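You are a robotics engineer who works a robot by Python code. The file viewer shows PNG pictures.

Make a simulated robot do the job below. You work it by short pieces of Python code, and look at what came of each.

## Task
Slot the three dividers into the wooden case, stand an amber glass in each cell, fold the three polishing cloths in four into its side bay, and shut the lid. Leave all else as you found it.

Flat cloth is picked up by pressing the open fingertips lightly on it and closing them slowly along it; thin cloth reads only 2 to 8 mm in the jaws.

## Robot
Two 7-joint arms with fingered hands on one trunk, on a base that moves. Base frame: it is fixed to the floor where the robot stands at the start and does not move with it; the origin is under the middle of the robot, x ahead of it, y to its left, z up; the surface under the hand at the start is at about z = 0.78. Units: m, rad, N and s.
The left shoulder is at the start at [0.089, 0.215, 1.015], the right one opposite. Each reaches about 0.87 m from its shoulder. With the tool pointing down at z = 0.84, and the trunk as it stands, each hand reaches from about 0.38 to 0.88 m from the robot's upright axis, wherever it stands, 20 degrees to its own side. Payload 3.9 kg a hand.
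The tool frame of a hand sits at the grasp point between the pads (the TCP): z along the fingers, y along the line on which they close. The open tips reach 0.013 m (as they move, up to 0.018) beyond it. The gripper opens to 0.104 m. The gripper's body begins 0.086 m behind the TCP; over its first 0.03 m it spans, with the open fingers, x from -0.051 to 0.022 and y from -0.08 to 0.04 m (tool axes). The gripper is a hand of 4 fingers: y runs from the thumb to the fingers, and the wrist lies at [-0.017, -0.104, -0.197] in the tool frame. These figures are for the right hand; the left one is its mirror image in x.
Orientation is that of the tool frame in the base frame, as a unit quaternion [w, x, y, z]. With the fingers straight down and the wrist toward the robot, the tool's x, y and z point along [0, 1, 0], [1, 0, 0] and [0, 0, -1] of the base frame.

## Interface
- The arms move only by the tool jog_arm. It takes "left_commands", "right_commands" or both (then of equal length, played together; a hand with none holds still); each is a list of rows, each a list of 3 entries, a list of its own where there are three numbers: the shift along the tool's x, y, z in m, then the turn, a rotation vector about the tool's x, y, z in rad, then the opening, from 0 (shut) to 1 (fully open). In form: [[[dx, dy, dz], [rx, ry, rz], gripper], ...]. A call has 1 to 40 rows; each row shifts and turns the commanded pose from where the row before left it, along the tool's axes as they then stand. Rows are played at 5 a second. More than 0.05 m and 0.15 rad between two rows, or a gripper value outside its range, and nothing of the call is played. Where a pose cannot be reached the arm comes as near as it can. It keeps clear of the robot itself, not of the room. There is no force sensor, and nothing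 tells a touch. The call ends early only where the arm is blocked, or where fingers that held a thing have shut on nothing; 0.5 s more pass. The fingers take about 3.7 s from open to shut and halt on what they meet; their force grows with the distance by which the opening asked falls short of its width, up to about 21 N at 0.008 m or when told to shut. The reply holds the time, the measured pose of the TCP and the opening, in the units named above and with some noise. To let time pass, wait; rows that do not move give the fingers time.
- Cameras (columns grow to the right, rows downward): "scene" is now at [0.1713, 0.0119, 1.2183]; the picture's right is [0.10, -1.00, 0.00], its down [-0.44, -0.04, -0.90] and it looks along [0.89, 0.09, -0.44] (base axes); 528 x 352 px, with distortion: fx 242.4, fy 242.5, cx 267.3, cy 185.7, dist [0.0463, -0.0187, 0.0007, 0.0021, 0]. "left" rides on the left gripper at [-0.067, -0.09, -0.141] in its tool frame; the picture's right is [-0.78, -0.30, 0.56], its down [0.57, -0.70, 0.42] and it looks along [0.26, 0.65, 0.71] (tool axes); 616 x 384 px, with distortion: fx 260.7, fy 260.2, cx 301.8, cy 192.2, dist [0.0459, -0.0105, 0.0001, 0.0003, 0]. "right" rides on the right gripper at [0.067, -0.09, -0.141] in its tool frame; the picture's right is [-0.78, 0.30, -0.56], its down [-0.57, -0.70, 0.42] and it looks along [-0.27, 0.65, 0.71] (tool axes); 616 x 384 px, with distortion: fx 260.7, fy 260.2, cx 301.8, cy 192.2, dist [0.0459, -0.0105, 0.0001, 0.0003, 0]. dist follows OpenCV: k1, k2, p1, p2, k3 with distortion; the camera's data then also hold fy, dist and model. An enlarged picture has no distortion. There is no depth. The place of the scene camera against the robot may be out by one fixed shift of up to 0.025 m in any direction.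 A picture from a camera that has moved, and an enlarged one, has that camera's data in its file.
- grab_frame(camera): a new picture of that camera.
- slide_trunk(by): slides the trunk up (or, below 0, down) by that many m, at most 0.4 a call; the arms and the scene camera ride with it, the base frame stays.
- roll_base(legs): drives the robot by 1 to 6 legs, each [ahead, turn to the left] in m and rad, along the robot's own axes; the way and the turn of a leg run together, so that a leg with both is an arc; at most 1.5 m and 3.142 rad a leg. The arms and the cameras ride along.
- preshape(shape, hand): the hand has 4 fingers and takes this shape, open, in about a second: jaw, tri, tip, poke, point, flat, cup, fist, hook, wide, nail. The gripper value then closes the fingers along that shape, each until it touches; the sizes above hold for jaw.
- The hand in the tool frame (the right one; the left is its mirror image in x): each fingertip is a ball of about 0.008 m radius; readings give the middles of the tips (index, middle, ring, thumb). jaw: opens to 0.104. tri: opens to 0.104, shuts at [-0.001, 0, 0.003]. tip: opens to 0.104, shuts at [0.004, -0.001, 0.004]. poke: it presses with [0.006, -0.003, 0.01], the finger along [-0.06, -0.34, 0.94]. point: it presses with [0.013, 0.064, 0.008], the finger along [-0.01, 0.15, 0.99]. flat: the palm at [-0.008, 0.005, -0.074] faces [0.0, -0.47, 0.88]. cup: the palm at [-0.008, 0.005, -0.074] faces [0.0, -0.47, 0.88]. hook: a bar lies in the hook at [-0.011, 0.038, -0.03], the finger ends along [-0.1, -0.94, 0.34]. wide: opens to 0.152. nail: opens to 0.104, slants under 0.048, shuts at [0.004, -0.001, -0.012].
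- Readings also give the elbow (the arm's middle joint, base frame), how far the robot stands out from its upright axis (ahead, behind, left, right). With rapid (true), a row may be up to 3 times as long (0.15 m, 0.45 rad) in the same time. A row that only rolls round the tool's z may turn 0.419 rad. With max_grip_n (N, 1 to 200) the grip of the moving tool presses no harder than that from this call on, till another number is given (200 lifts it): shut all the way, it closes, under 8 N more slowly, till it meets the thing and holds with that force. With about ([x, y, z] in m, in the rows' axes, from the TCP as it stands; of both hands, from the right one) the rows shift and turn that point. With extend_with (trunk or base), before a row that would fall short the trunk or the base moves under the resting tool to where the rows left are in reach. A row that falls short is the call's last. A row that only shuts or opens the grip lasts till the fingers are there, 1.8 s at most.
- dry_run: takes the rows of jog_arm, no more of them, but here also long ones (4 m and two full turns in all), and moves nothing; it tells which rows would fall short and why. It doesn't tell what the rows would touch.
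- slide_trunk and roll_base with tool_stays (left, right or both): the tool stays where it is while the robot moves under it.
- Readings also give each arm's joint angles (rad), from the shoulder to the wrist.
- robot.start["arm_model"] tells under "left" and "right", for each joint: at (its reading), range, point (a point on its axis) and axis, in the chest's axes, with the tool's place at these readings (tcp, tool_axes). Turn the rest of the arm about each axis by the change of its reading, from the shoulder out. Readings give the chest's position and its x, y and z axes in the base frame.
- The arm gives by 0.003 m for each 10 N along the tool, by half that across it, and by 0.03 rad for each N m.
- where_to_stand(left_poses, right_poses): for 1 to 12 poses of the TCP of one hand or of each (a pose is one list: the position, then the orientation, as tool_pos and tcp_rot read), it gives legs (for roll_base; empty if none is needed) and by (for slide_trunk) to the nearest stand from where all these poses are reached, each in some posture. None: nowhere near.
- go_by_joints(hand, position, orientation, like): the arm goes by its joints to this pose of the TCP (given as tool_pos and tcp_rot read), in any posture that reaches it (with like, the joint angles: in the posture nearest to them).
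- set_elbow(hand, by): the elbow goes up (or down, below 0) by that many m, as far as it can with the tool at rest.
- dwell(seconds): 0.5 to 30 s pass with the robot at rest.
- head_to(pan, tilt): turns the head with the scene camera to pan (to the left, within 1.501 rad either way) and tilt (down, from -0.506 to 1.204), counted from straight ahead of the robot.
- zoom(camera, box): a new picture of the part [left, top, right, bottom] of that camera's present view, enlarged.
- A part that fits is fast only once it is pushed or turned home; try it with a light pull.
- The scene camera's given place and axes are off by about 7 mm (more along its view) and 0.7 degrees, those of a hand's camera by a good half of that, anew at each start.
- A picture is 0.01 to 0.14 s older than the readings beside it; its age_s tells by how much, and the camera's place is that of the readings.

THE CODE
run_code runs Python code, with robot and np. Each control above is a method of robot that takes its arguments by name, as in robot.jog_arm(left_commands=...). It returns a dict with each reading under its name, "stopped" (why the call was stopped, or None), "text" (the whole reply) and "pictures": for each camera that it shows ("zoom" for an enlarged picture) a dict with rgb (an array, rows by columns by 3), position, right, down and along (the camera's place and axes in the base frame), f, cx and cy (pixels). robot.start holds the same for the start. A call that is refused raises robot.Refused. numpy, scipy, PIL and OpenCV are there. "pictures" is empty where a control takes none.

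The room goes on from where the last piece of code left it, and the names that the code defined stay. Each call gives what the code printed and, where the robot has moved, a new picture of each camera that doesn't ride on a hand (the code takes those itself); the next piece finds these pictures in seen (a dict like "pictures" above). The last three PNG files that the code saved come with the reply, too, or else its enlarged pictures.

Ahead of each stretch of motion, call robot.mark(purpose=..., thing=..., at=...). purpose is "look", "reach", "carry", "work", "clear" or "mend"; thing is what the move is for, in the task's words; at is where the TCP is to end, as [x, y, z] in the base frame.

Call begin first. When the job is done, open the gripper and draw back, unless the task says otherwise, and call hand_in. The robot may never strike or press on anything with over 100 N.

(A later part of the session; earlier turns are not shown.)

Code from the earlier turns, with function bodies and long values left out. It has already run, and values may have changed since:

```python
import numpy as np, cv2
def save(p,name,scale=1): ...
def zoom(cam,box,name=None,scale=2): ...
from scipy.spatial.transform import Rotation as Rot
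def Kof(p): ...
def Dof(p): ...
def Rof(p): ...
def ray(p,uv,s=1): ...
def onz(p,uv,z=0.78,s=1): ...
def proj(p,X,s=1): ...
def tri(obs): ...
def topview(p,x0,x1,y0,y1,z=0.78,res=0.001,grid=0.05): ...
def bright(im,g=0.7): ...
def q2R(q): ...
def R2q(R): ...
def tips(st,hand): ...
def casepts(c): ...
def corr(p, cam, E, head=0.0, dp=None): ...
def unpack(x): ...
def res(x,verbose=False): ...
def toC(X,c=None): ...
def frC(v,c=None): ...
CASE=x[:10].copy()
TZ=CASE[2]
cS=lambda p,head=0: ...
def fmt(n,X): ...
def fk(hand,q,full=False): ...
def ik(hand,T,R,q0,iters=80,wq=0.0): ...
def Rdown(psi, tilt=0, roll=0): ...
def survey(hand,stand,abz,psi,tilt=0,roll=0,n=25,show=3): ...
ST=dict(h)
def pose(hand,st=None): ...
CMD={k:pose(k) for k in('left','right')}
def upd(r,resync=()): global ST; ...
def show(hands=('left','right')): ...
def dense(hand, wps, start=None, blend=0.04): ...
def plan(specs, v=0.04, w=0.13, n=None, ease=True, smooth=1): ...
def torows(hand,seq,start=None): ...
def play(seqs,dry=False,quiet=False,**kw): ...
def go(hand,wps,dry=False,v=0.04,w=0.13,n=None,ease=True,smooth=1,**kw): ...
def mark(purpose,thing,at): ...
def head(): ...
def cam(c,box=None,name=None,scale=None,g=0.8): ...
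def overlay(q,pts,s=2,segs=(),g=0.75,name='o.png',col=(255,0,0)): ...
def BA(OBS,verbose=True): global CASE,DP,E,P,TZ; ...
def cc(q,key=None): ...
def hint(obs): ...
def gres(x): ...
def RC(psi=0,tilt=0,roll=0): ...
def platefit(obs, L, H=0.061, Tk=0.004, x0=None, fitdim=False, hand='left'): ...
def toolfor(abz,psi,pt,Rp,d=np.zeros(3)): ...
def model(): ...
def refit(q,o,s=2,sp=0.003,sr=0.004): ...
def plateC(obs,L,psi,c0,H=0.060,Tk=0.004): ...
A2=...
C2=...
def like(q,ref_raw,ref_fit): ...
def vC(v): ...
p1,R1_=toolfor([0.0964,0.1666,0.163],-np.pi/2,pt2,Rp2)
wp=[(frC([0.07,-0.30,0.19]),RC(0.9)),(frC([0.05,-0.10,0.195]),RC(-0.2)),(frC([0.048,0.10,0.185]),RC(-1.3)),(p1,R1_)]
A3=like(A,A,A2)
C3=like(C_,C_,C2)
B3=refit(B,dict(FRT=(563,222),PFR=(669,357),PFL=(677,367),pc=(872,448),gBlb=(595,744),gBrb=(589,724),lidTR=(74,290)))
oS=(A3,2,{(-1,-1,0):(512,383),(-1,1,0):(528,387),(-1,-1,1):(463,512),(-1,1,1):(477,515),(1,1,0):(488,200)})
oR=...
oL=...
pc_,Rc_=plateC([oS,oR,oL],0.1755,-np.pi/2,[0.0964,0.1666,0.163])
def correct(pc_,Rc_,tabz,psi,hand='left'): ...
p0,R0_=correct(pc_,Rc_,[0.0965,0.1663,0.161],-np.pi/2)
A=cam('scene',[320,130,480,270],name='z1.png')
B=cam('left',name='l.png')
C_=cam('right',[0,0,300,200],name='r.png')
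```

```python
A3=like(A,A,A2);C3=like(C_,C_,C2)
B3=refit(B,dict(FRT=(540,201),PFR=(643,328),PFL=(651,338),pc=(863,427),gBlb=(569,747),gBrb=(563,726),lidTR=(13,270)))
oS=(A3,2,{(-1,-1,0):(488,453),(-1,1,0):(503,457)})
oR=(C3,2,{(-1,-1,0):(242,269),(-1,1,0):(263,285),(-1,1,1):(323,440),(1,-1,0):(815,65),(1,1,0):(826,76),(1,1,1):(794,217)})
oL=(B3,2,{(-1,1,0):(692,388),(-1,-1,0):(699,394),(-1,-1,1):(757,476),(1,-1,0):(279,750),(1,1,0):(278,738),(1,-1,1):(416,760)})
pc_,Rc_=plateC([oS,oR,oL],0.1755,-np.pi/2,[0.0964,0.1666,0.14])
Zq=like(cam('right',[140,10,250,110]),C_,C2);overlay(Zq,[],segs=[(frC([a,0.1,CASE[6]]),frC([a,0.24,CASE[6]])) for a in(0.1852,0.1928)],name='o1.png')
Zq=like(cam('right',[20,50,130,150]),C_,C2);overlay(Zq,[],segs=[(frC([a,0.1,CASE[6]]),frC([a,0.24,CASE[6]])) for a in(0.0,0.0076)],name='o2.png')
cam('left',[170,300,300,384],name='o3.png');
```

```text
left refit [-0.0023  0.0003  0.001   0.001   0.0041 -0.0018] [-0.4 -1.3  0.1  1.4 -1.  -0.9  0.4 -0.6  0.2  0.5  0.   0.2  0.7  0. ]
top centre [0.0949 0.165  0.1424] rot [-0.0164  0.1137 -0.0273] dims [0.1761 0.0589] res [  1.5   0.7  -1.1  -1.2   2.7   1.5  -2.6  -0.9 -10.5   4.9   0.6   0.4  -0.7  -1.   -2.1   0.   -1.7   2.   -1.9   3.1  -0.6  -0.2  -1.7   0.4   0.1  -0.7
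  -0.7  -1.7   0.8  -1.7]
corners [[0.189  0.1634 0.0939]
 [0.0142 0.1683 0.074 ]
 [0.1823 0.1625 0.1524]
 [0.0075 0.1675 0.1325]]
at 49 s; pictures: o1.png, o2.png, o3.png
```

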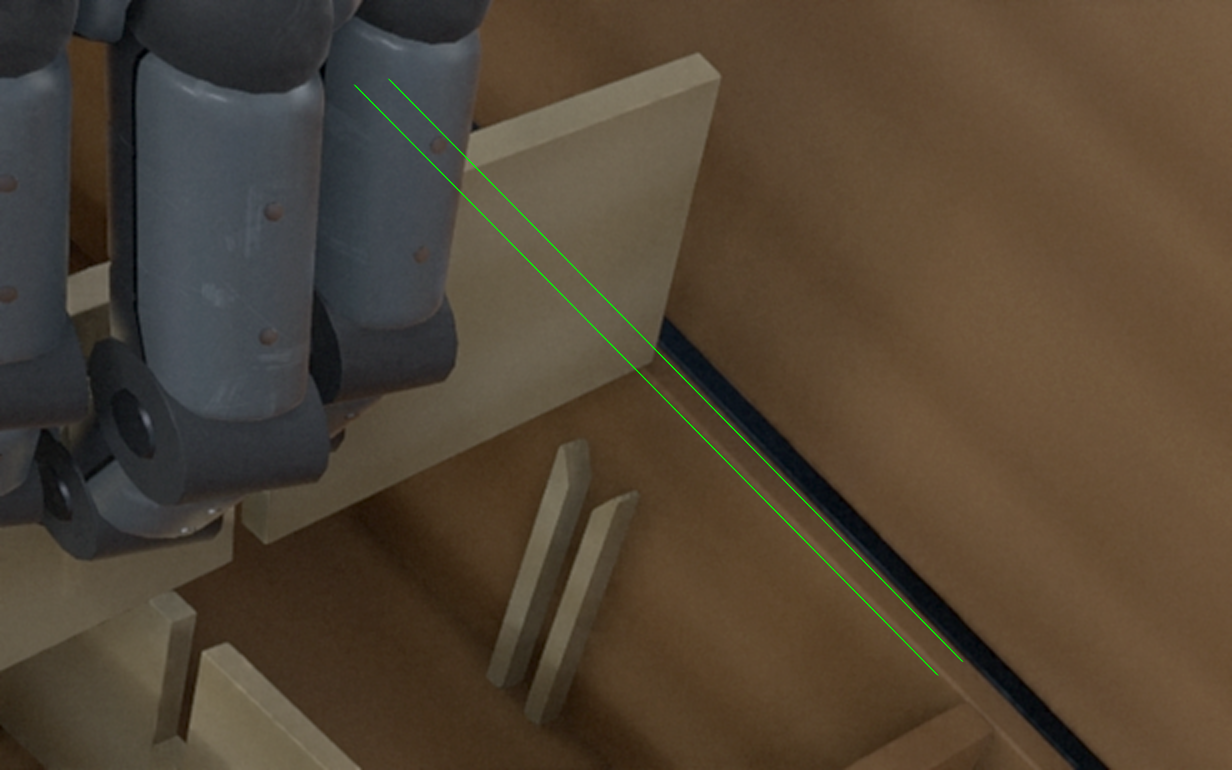

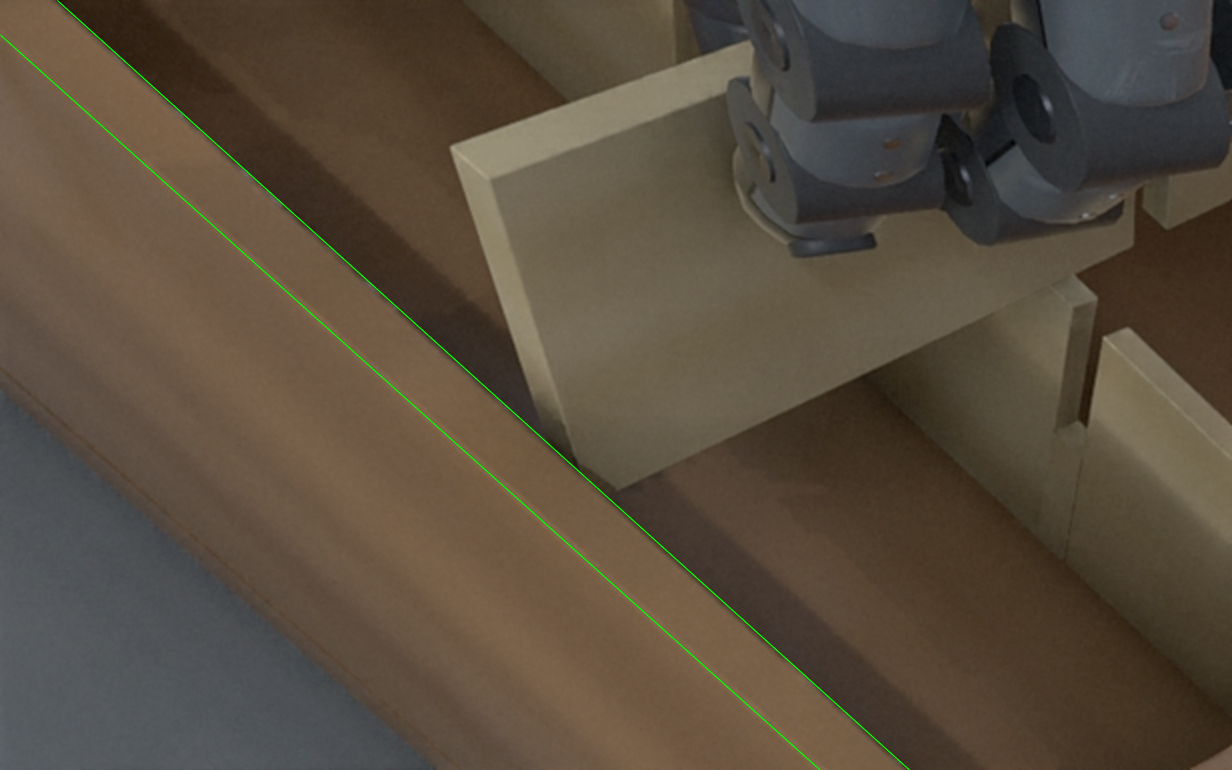

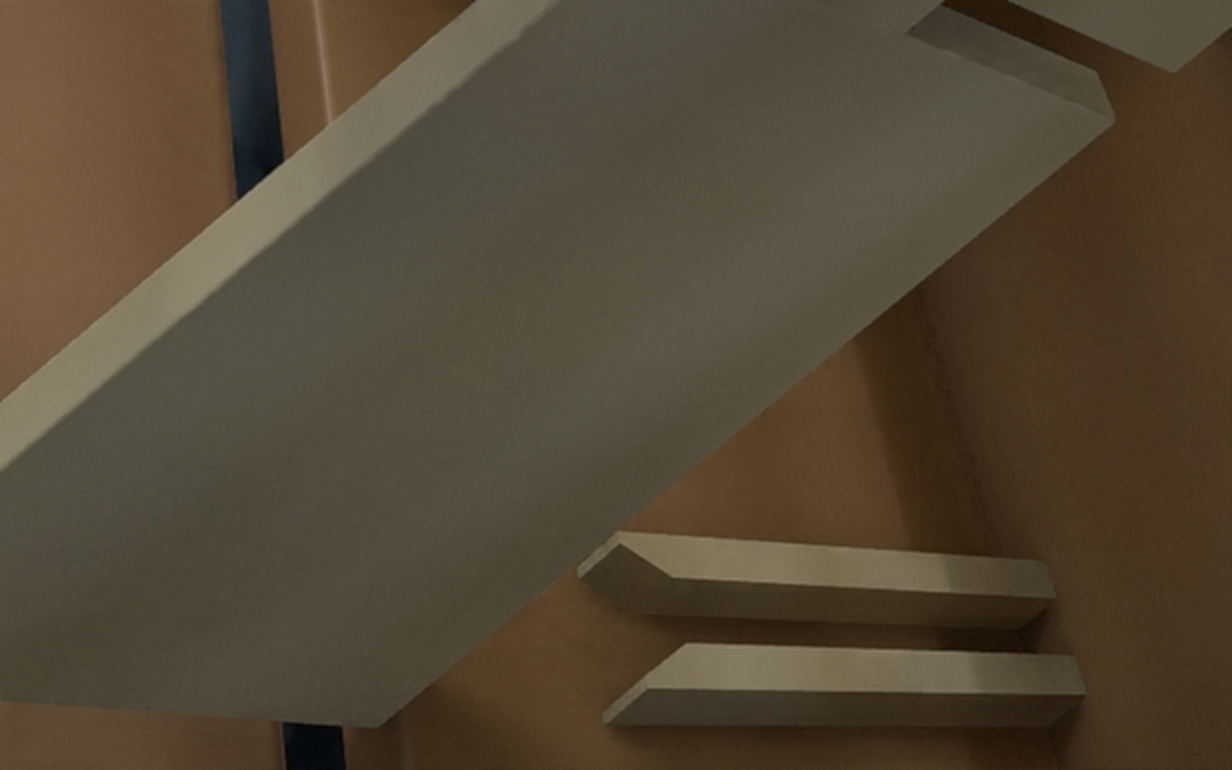

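```python
def correct2(pc_,Rc_,tabz,psi,th=0,hand='left',base=None):
    dR=RC(psi)@Rot.from_rotvec([0,th,0]).as_matrix()@Rc_.T;p_,R_=base or CMD[hand]
    return frC(tabz)+dR@(p_-pc_),dR@R_
w1=correct2(pc_,Rc_,[0.0925,0.1660,0.1505],-np.pi/2,0.05)
w2=correct2(pc_,Rc_,[0.0930,0.1660,0.143],-np.pi/2,0.035)
w3=correct2(pc_,Rc_,[0.0955,0.1660,0.137],-np.pi/2,0.0)
mark('mend','short divider',w3[0])
go('left',[w1,w2,w3],v=0.004,w=0.02,smooth=0)
A=cam('scene',[320,130,480,270],name='z1.png');B=cam('left',name='l.png');C_=cam('right',[0,0,300,200],name='r.png')
```

```text
left pos [0.7554 0.1284 0.9138] C [0.0498 0.1666 0.1279] err [0.0004 0.     0.0011] rot [-0.001  0.003  0.001] w 0.0 q [1.578, 0.447, -0.942, 1.019, 2.053, -1.463, -0.826] elb [-0.18 -0.14  0.25]
t 50.9 stopped None base [0.1669, 0.2819, -0.113] chest [0.1706, 0.2827, 0.9885]
at 51 s; pictures: scene, z1.png, l.png, r.png
```

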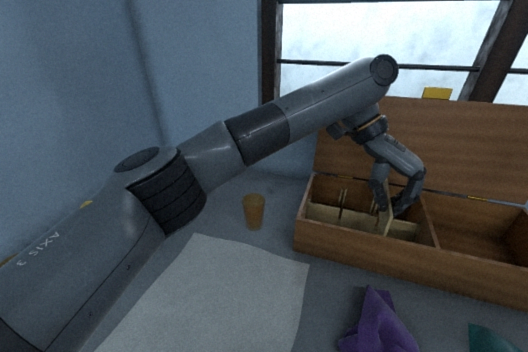

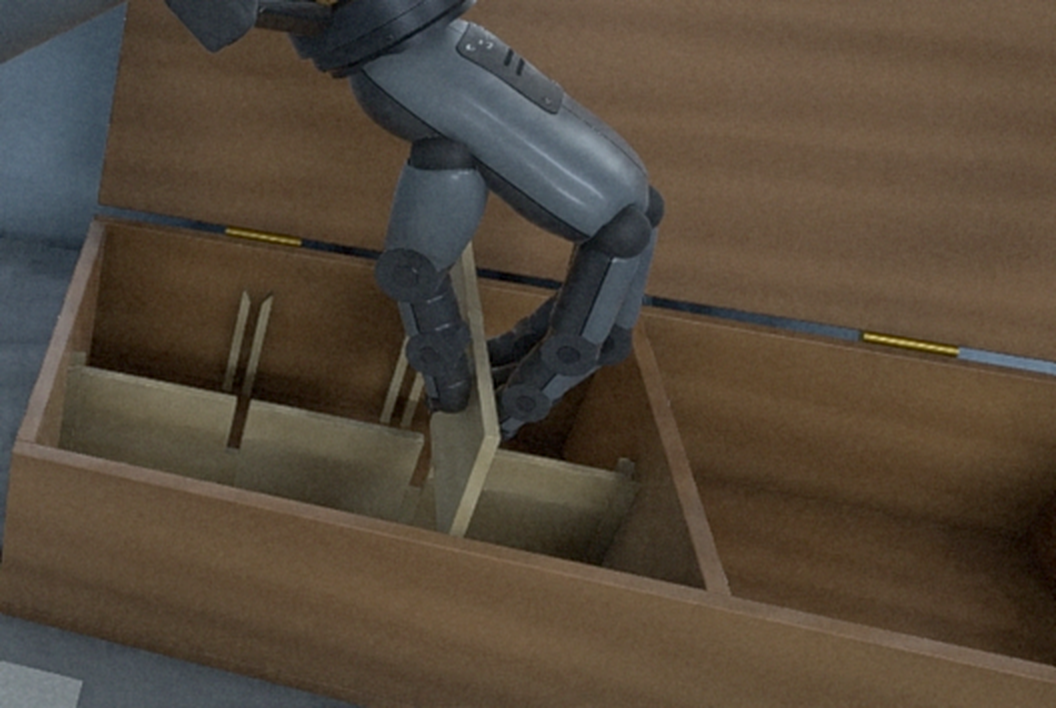

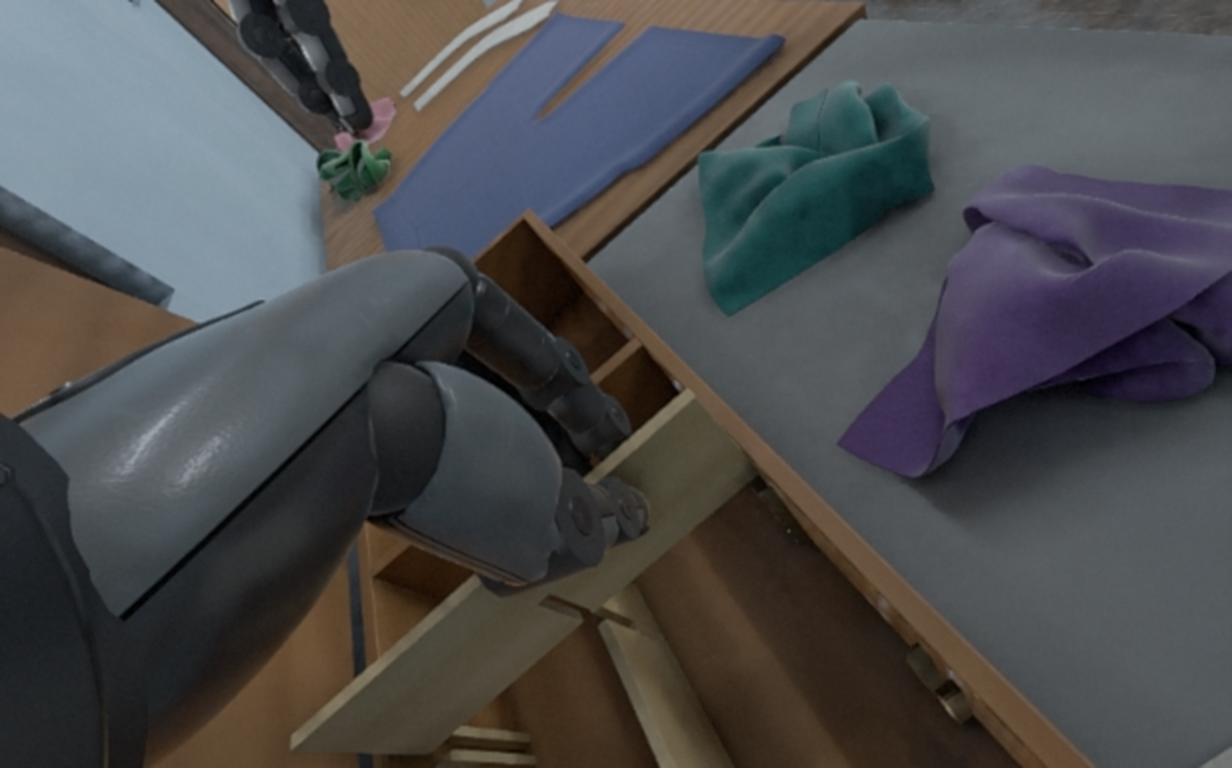

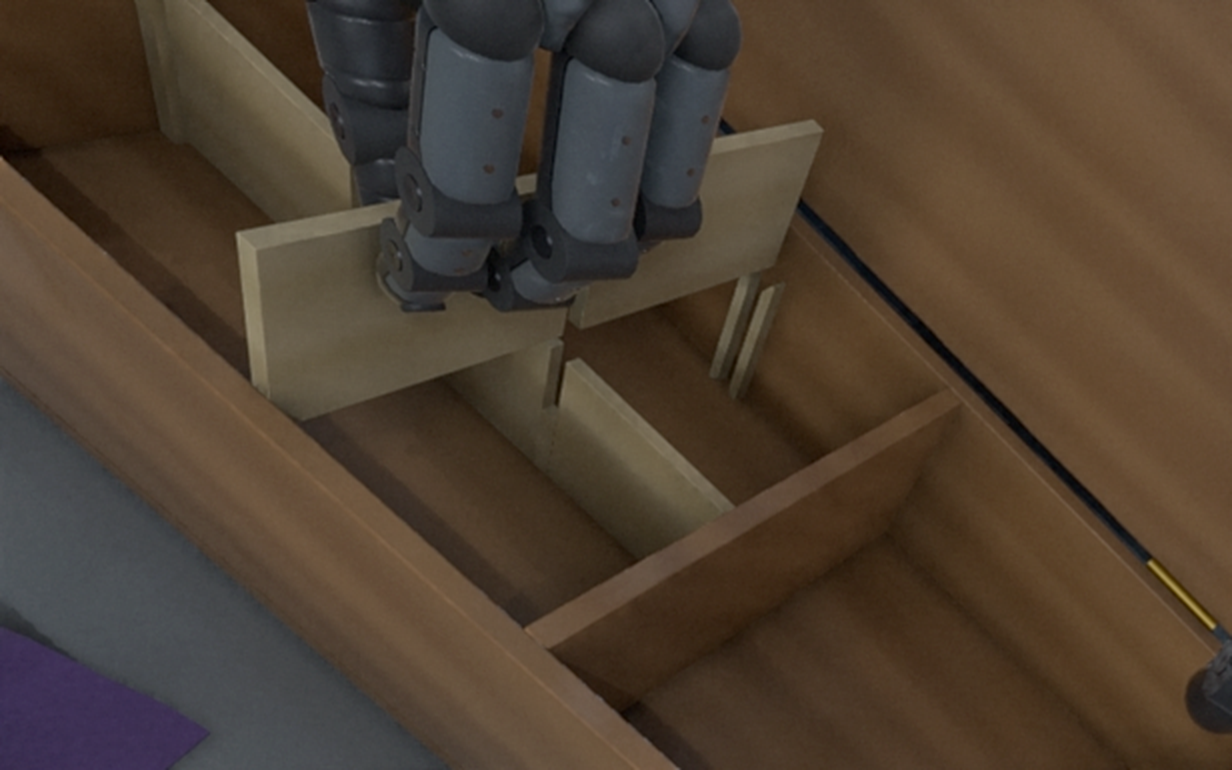

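```python
A3=like(A,A,A2);C3=like(C_,C_,C2)
B3=refit(B,dict(FRT=(530,208),PFR=(634,336),PFL=(643,346),pc=(837,443),gBrb=(529,741),PBL=(372,577)))
oS=(A3,2,{(-1,-1,0):(484,432),(-1,1,0):(500,436)})
oR=(C3,2,{(-1,-1,0):(236,231),(-1,1,0):(256,247),(1,-1,0):(812,120),(1,1,0):(823,129),(1,1,1):(774,266)})
oL=(B3,2,{(-1,1,0):(688,389),(-1,-1,0):(696,395),(-1,-1,1):(758,474),(1,-1,0):(290,750),(1,1,0):(290,738),(1,-1,1):(430,754)})
pc_,Rc_=plateC([oS,oR,oL],0.1755,-np.pi/2,[0.0964,0.1666,0.14])
```

```text
left refit [-0.0028  0.0006  0.0003  0.0007  0.001   0.0006] [-1.2  0.7  1.1  0.9 -0.8 -1.6  1.2  0.9 -0.4 -0.8 -0.  -0. ]
top centre [0.0973 0.1648 0.1366] rot [-0.0072 -0.0292  0.0076] dims [0.1757 0.0599] res [ 0.   1.3 -3.5 -0.3  2.5  1.1 -2.2 -0.6  0.   0.6 -2.   0.8 -2.5  1.2 -0.8 -0.6 -2.   0.7  1.5 -1.6 -1.9  0.3 -1.3 -0.6 -2.  -0.2  0.3 -0.2]
corners [[0.1833 0.1659 0.0742]
 [0.0077 0.1645 0.0793]
 [0.1851 0.1654 0.134 ]
 [0.0095 0.1641 0.1392]]
at 51 s; pictures: none, as the robot has not moved
```

```python
w1=correct2(pc_,Rc_,[0.0965,0.1661,0.132],-np.pi/2,-0.01)
w2=correct2(pc_,Rc_,[0.0963,0.1661,0.105],-np.pi/2,-0.005)
mark('carry','short divider',w2[0]+[0,0,-0.038])
go('left',[w1,w2],v=[0.003,0.006],w=0.02,smooth=0)
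A=cam('scene',[320,130,480,270],name='z1.png');B=cam('left',name='l.png');C_=cam('right',[0,0,300,200],name='r.png')
```

```text
left pos [0.754  0.1264 0.8807] C [0.0487 0.1687 0.0948] err [-0.0001 -0.0004  0.0007] rot [-0.005 -0.003  0.002] w 0.0 q [1.515, 0.459, -0.962, 1.094, 2.012, -1.401, -0.824] elb [-0.18 -0.15  0.23]
t 52.8 stopped None base [0.1669, 0.2819, -0.113] chest [0.1708, 0.2829, 0.9884]
at 53 s; pictures: scene, z1.png, l.png, r.png
```

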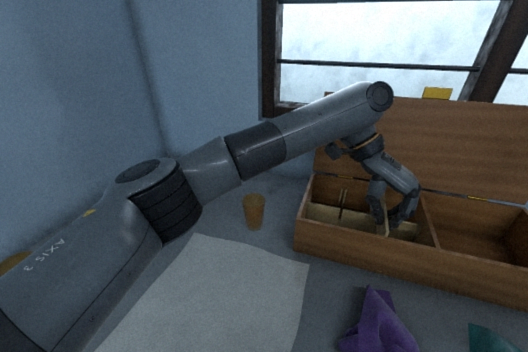

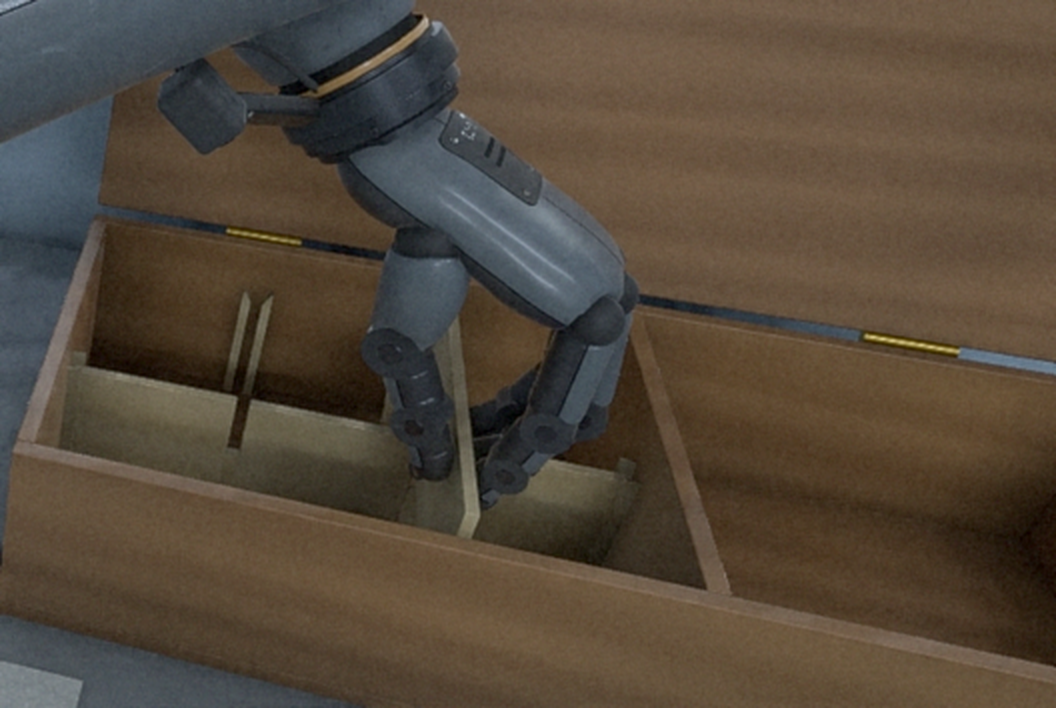

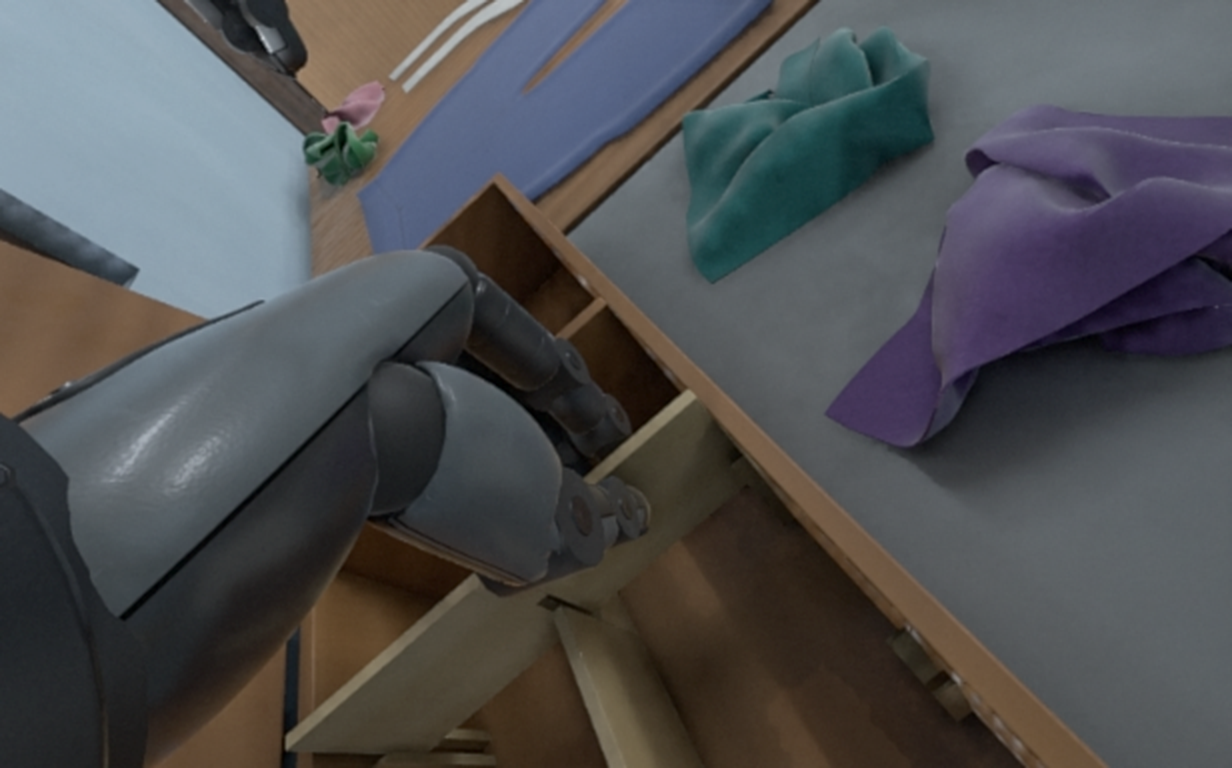

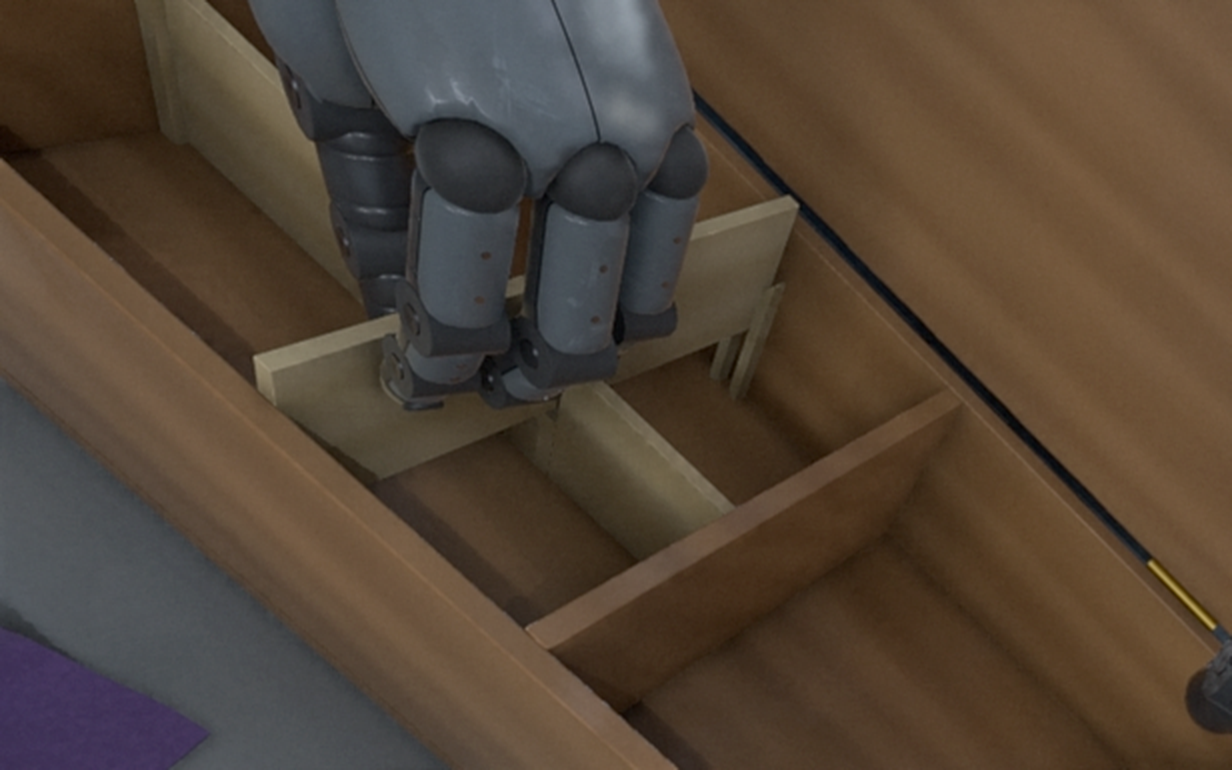

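```python
go('left',[(CMD['left'][0]+[0,0,-0.037],)],v=0.007)
print(ST['left_fingertips'])
B=cam('left',name='l.png');C_=cam('right',[0,0,300,200],name='r.png')
```

```text
left pos [0.7528 0.1263 0.8536] C [0.0476 0.169  0.0677] err [-0.0013 -0.0005  0.0106] rot [-0.009  0.     0.002] w 0.0004 q [1.473, 0.456, -0.991, 1.108, 2.005, -1.356, -0.852] elb [-0.18 -0.15  0.22]
t 54.5 stopped None base [0.1669, 0.2819, -0.113] chest [0.1685, 0.2838, 0.9911]
[[-0.0072, 0.0082, 0.0037], [0.0113, 0.0049, 0.0028], [0.0302, 0.0018, -0.0003], [-0.0017, -0.0093, 0.002]]
at 54 s; pictures: scene, l.png, r.png
```

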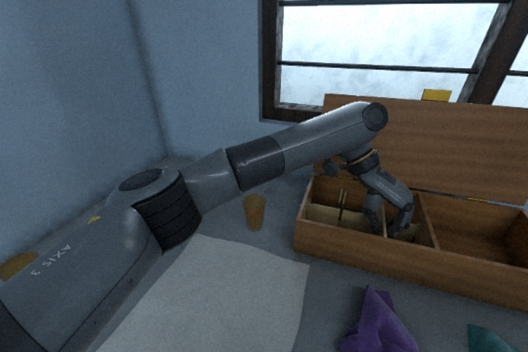

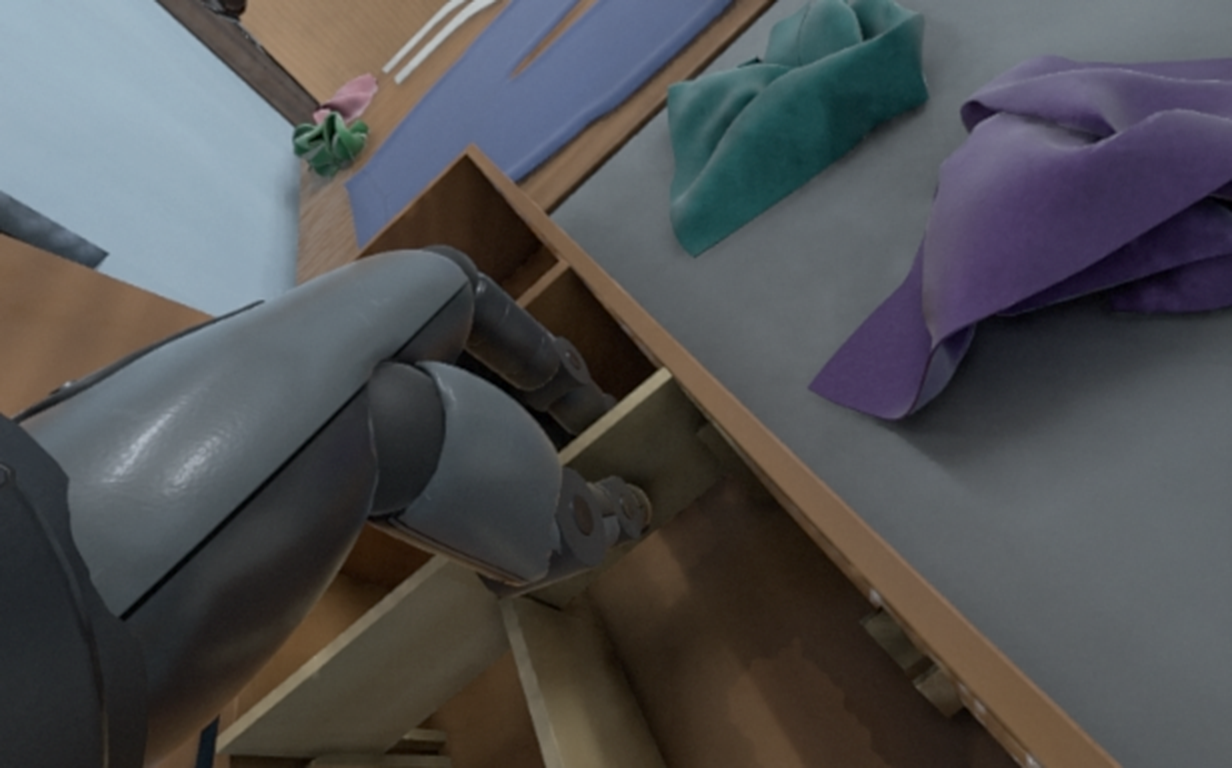

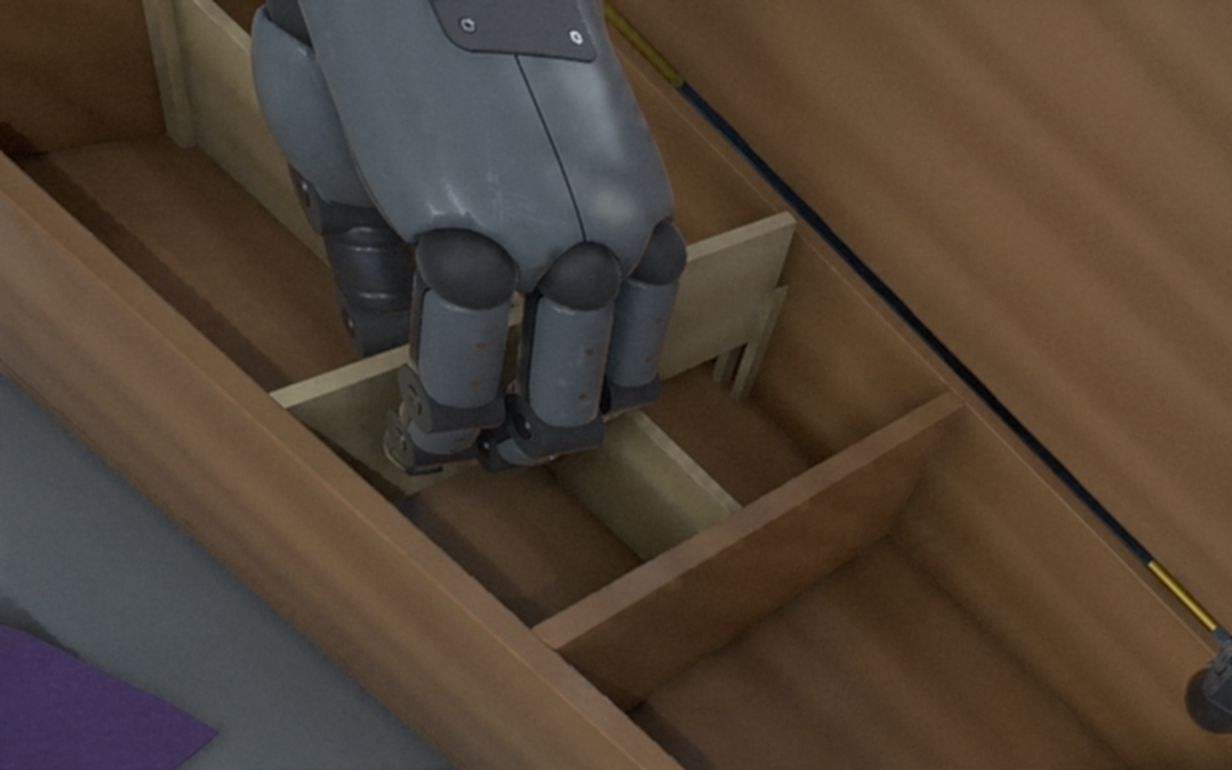

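```python
mark('mend','short divider',CMD['left'][0]+[0,0,0.015])
go('left',[(CMD['left'][0]+[0,0,0.015],)],v=0.008)
print(ST['left_fingertips'])
A=cam('scene',[350,180,420,240],name='z1.png');B=cam('left',name='l.png');C_=cam('right',[0,0,300,200],name='r.png')
```

```text
left pos [0.7535 0.1263 0.8584] C [0.0483 0.1689 0.0725] err [-0.0006 -0.0005  0.0004] rot [-0.004 -0.007  0.002] w 0.0004 q [1.482, 0.454, -0.984, 1.103, 2.005, -1.37, -0.841] elb [-0.18 -0.15  0.22]
t 55.3 stopped None base [0.1669, 0.2819, -0.113] chest [0.1701, 0.283, 0.9906]
[[-0.0072, 0.0082, 0.0037], [0.0117, 0.0049, 0.0035], [0.0302, 0.0018, -0.0003], [-0.0017, -0.0093, 0.002]]
at 55 s; pictures: scene, z1.png, l.png, r.png
```

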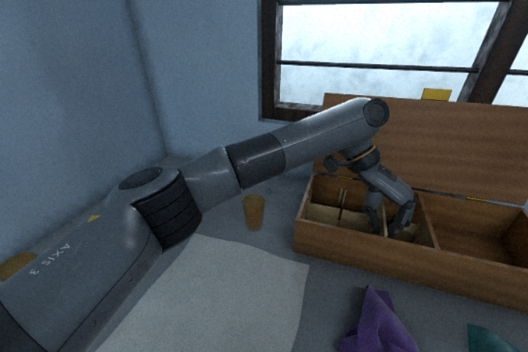

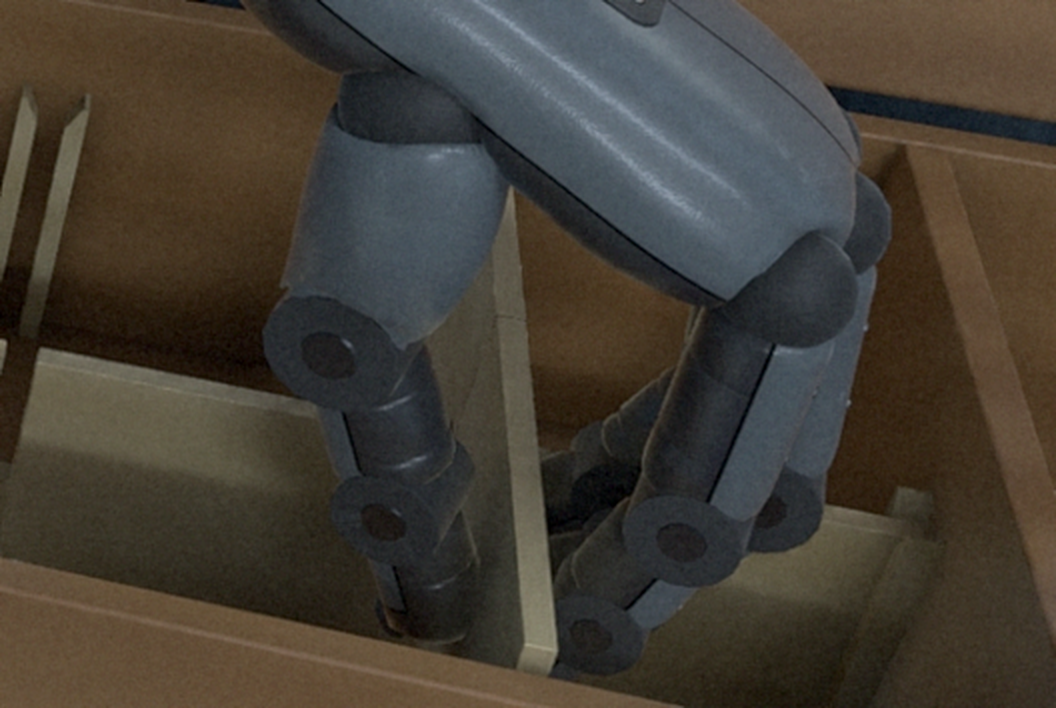

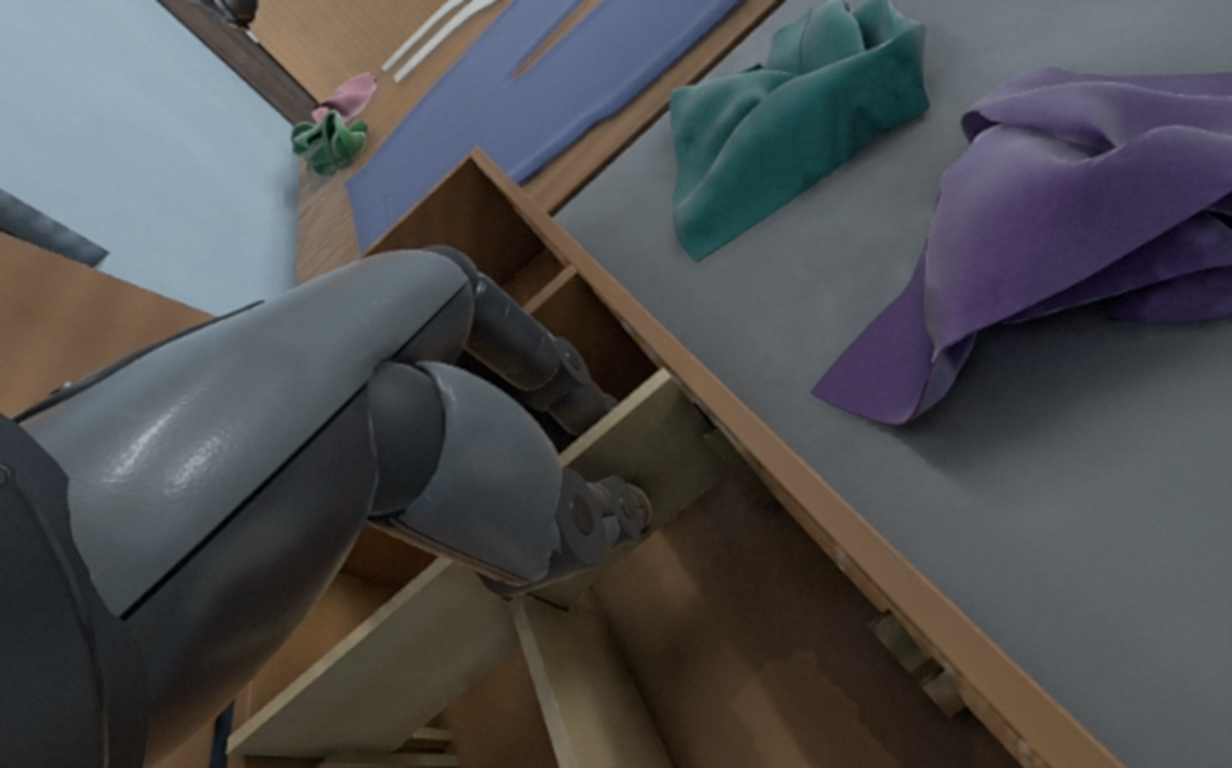

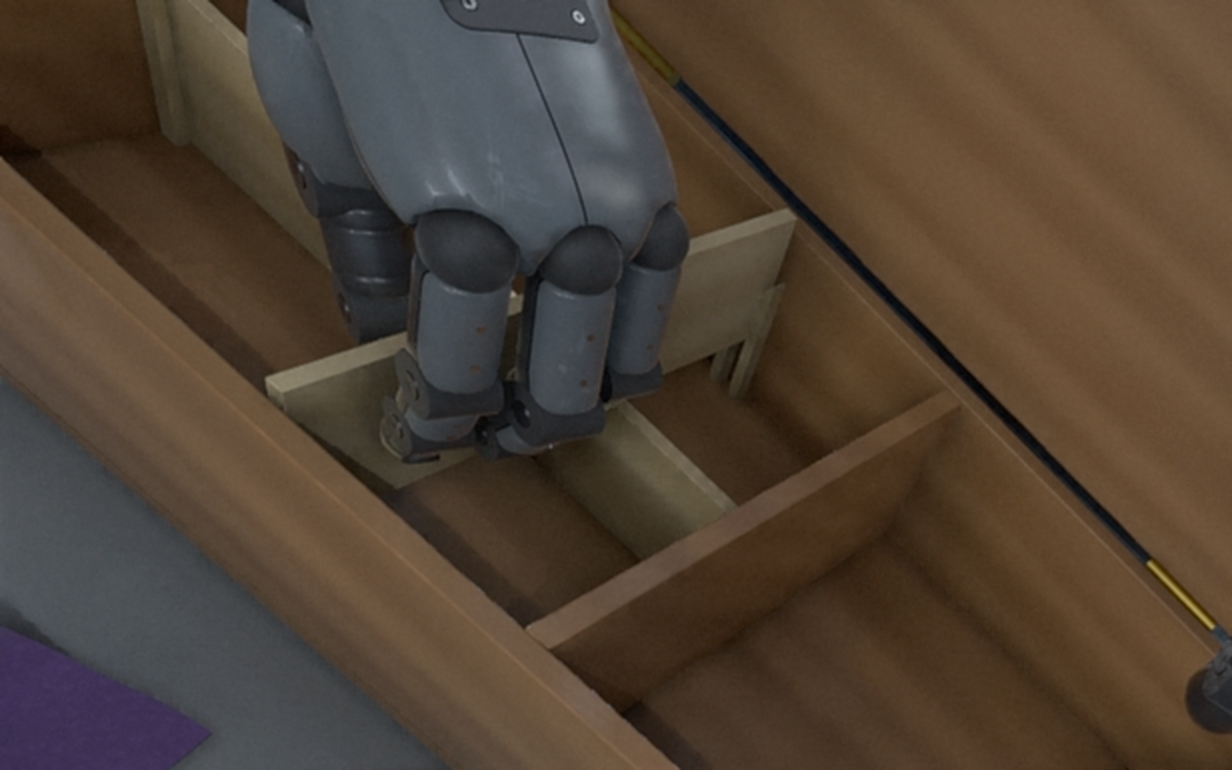

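```python
A3=like(A,A,A2);C3=like(C_,C_,C2)
B3=refit(B,dict(FRT=(476,147),PFR=(572,266),PFL=(580,274),pc=(811,392),gBrb=(444,741),PBL=(342,568)))
oS=(A3,2,{(-1,-1,0):(525,647),(-1,1,0):(557,652)})
oR=(C3,2,{(-1,-1,0):(265,376),(-1,1,0):(284,393),(1,-1,0):(786,208),(1,1,0):(798,218)})
oL=(B3,2,{(-1,1,0):(664,368),(-1,-1,0):(673,375),(1,-1,0):(227,754),(1,1,0):(227,742)})
pc_,Rc_=plateC([oS,oR,oL],0.1755,-np.pi/2,[0.0964,0.1666,0.10])
Zq=like(cam('left',[230,270,330,340],name='z1.png',g=0.55),B,B3)
```

```text
left refit [-0.0035 -0.0008  0.0019  0.0003  0.0027  0.0045] [  0.5   1.4  -0.5   0.8  -1.7   0.1   2.7   1.7   9.8  -0.6 -75.9 -14.6]
top centre [0.0963 0.1676 0.0977] rot [-0.0594  0.0268  0.0041] dims [0.1762 0.06  ] res [ 4.6 -4.9  0.5 -5.  -0.3  8.3 -5.9  2.9  2.2 -0.  -1.2 -2.   4.8  5.2  3.   6.   0.2  0.8  1.1 -1.3  1.   0. ]
corners [[0.1859 0.1715 0.0402]
 [0.0098 0.1709 0.0355]
 [0.1843 0.1679 0.1001]
 [0.0082 0.1673 0.0953]]
at 55 s; pictures: z1.png
```

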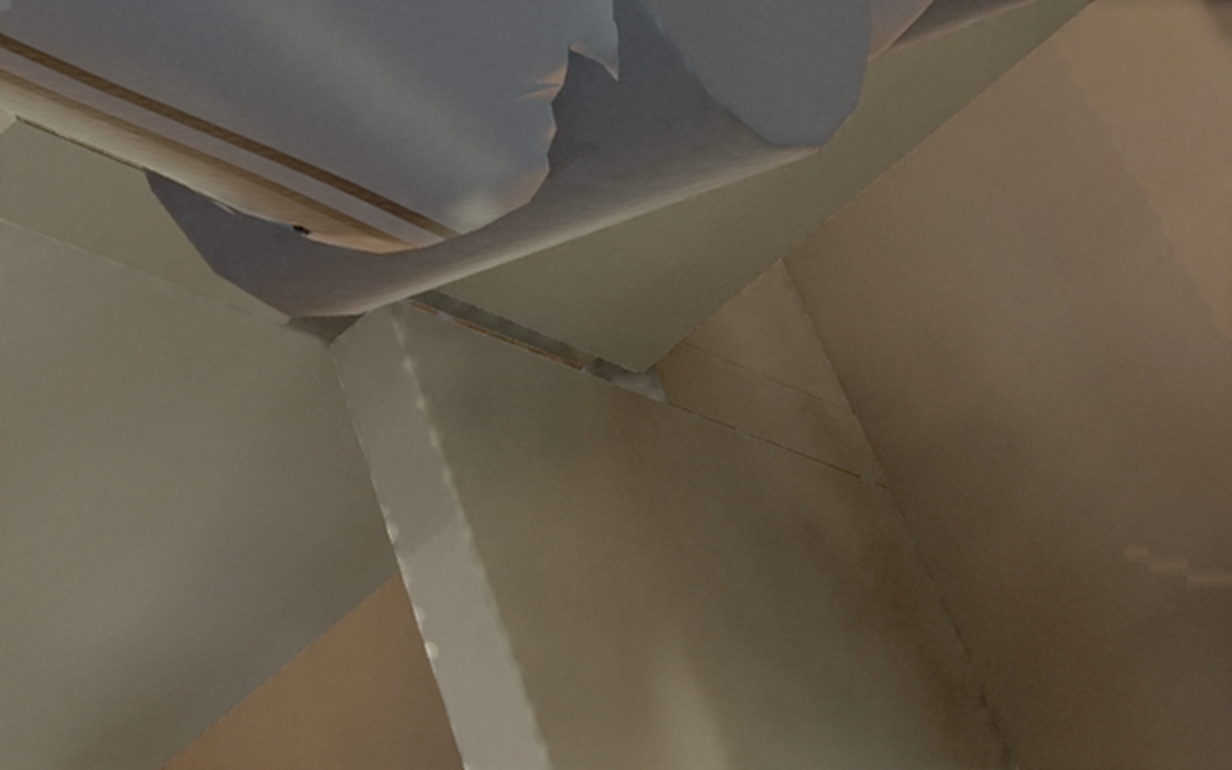

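```python
B3=refit(B,dict(FRT=(476,147),PFR=(572,266),PFL=(580,274),pc=(811,392)));Zq=like(Zq,B,B3)
print('cam',toC(Zq['position']))
for n,uv,z in (('L slot bottom left',(665,402),0.037),('L seam floor left',(888,487),0.007),('L seam floor right',(850,410),0.007),('L top near',(397,299),0.067),('L top far',(332,345),0.067),('floor',(1015,768),0.007),('floor',(780,260),0.007),('Ltop near',(548,768),0.067),('Ltop far',(464,768),0.067)):
    print(n,toC(onz(Zq,uv,TZ+z,2)))
for dz in(0.001,0.002,0.003,0.004):
    print(dz,'S bottom corner',toC(onz(Zq,(640,372),TZ+0.037+dz,2)),'S slot top far',toC(onz(Zq,(290,322),TZ+0.067+dz,2)),'bottom edge',toC(onz(Zq,(1090,2),TZ+0.036+dz,2)),toC(onz(Zq,(165,768),TZ+0.038+dz,2)))
for uv in ((525,647),(557,652),(497,316),(526,318)): print([toC(onz(A3,uv,TZ+z,2)) for z in (0.095,0.098,0.1)])
```

```text
left refit [-0.003   0.0007  0.0029 -0.0007  0.0037  0.0014] [ 1.4  0.6 -0.1 -0.2 -1.4 -1.   0.7  0.5]
cam [0.0131 0.0613 0.21  ]
L slot bottom left [0.0949 0.163  0.037 ]
L seam floor left [0.0951 0.1633 0.007 ]
L seam floor right [0.0952 0.17   0.007 ]
L top near [0.0944 0.1623 0.067 ]
L top far [0.0995 0.1628 0.067 ]
floor [0.0953 0.1415 0.007 ]
floor [0.0953 0.1838 0.007 ]
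Ltop near [0.095  0.1331 0.067 ]
Ltop far [0.0998 0.1361 0.067 ]
0.001 S bottom corner [0.0953 0.1654 0.038 ] S slot top far [0.1012 0.1654 0.068 ] bottom edge [0.0552 0.1657 0.037 ] [0.1388 0.1648 0.039 ]
0.002 S bottom corner [0.0948 0.1648 0.039 ] S slot top far [0.1006 0.1647 0.069 ] bottom edge [0.055  0.1651 0.038 ] [0.1381 0.1642 0.04  ]
0.003 S bottom corner [0.0944 0.1642 0.04  ] S slot top far [0.1    0.1639 0.07  ] bottom edge [0.0547 0.1645 0.039 ] [0.1373 0.1636 0.041 ]
0.004 S bottom corner [0.0939 0.1636 0.041 ] S slot top far [0.0993 0.1632 0.071 ] bottom edge [0.0545 0.1639 0.04  ] [0.1366 0.163  0.042 ]
[array([0.0071, 0.1646, 0.095 ]), array([0.0037, 0.1637, 0.098 ]), array([0.0014, 0.163 , 0.1   ])]
[array([0.0076, 0.1693, 0.095 ]), array([0.0041, 0.1683, 0.098 ]), array([0.0018, 0.1676, 0.1   ])]
[array([0.0939, 0.1649, 0.095 ]), array([0.0896, 0.1639, 0.098 ]), array([0.0868, 0.1633, 0.1   ])]
[array([0.0949, 0.1698, 0.095 ]), array([0.0907, 0.1688, 0.098 ]), array([0.0878, 0.1681, 0.1   ])]
at 55 s; pictures: none, as the robot has not moved
```

```python
p_,R_=CMD['left'];piv=frC([0.0975,0.1665,0.055]);ax=RC(-np.pi/2)[:,1]
dR=Rot.from_rotvec(ax*-0.025).as_matrix()
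pn=piv+dR@(p_-piv)+vC([-0.0008,-0.0007,0.0005]);Rn=dR@R_
print(toC(pn)-toC(p_))
go('left',[(pn,Rn),(pn+[0,0,-0.007],)],v=[0.001,0.002],w=0.012,smooth=0)
Zq=cam('left',[230,270,330,340],name='z1.png',g=0.55);C_=cam('right',[0,0,300,200],name='r.png')
```

```text
[-0.0004 -0.0007  0.0017]
left pos [0.7529 0.1266 0.8547] C [0.0476 0.1687 0.0688] err [-0.0009 -0.001   0.002 ] rot [0.004 0.003 0.001] w 0.0004 q [1.478, 0.443, -0.983, 1.084, 2.004, -1.382, -0.843] elb [-0.18 -0.15  0.22]
t 57.1 stopped None base [0.1669, 0.2819, -0.113] chest [0.17, 0.283, 0.9907]
at 57 s; pictures: scene, z1.png, r.png
```

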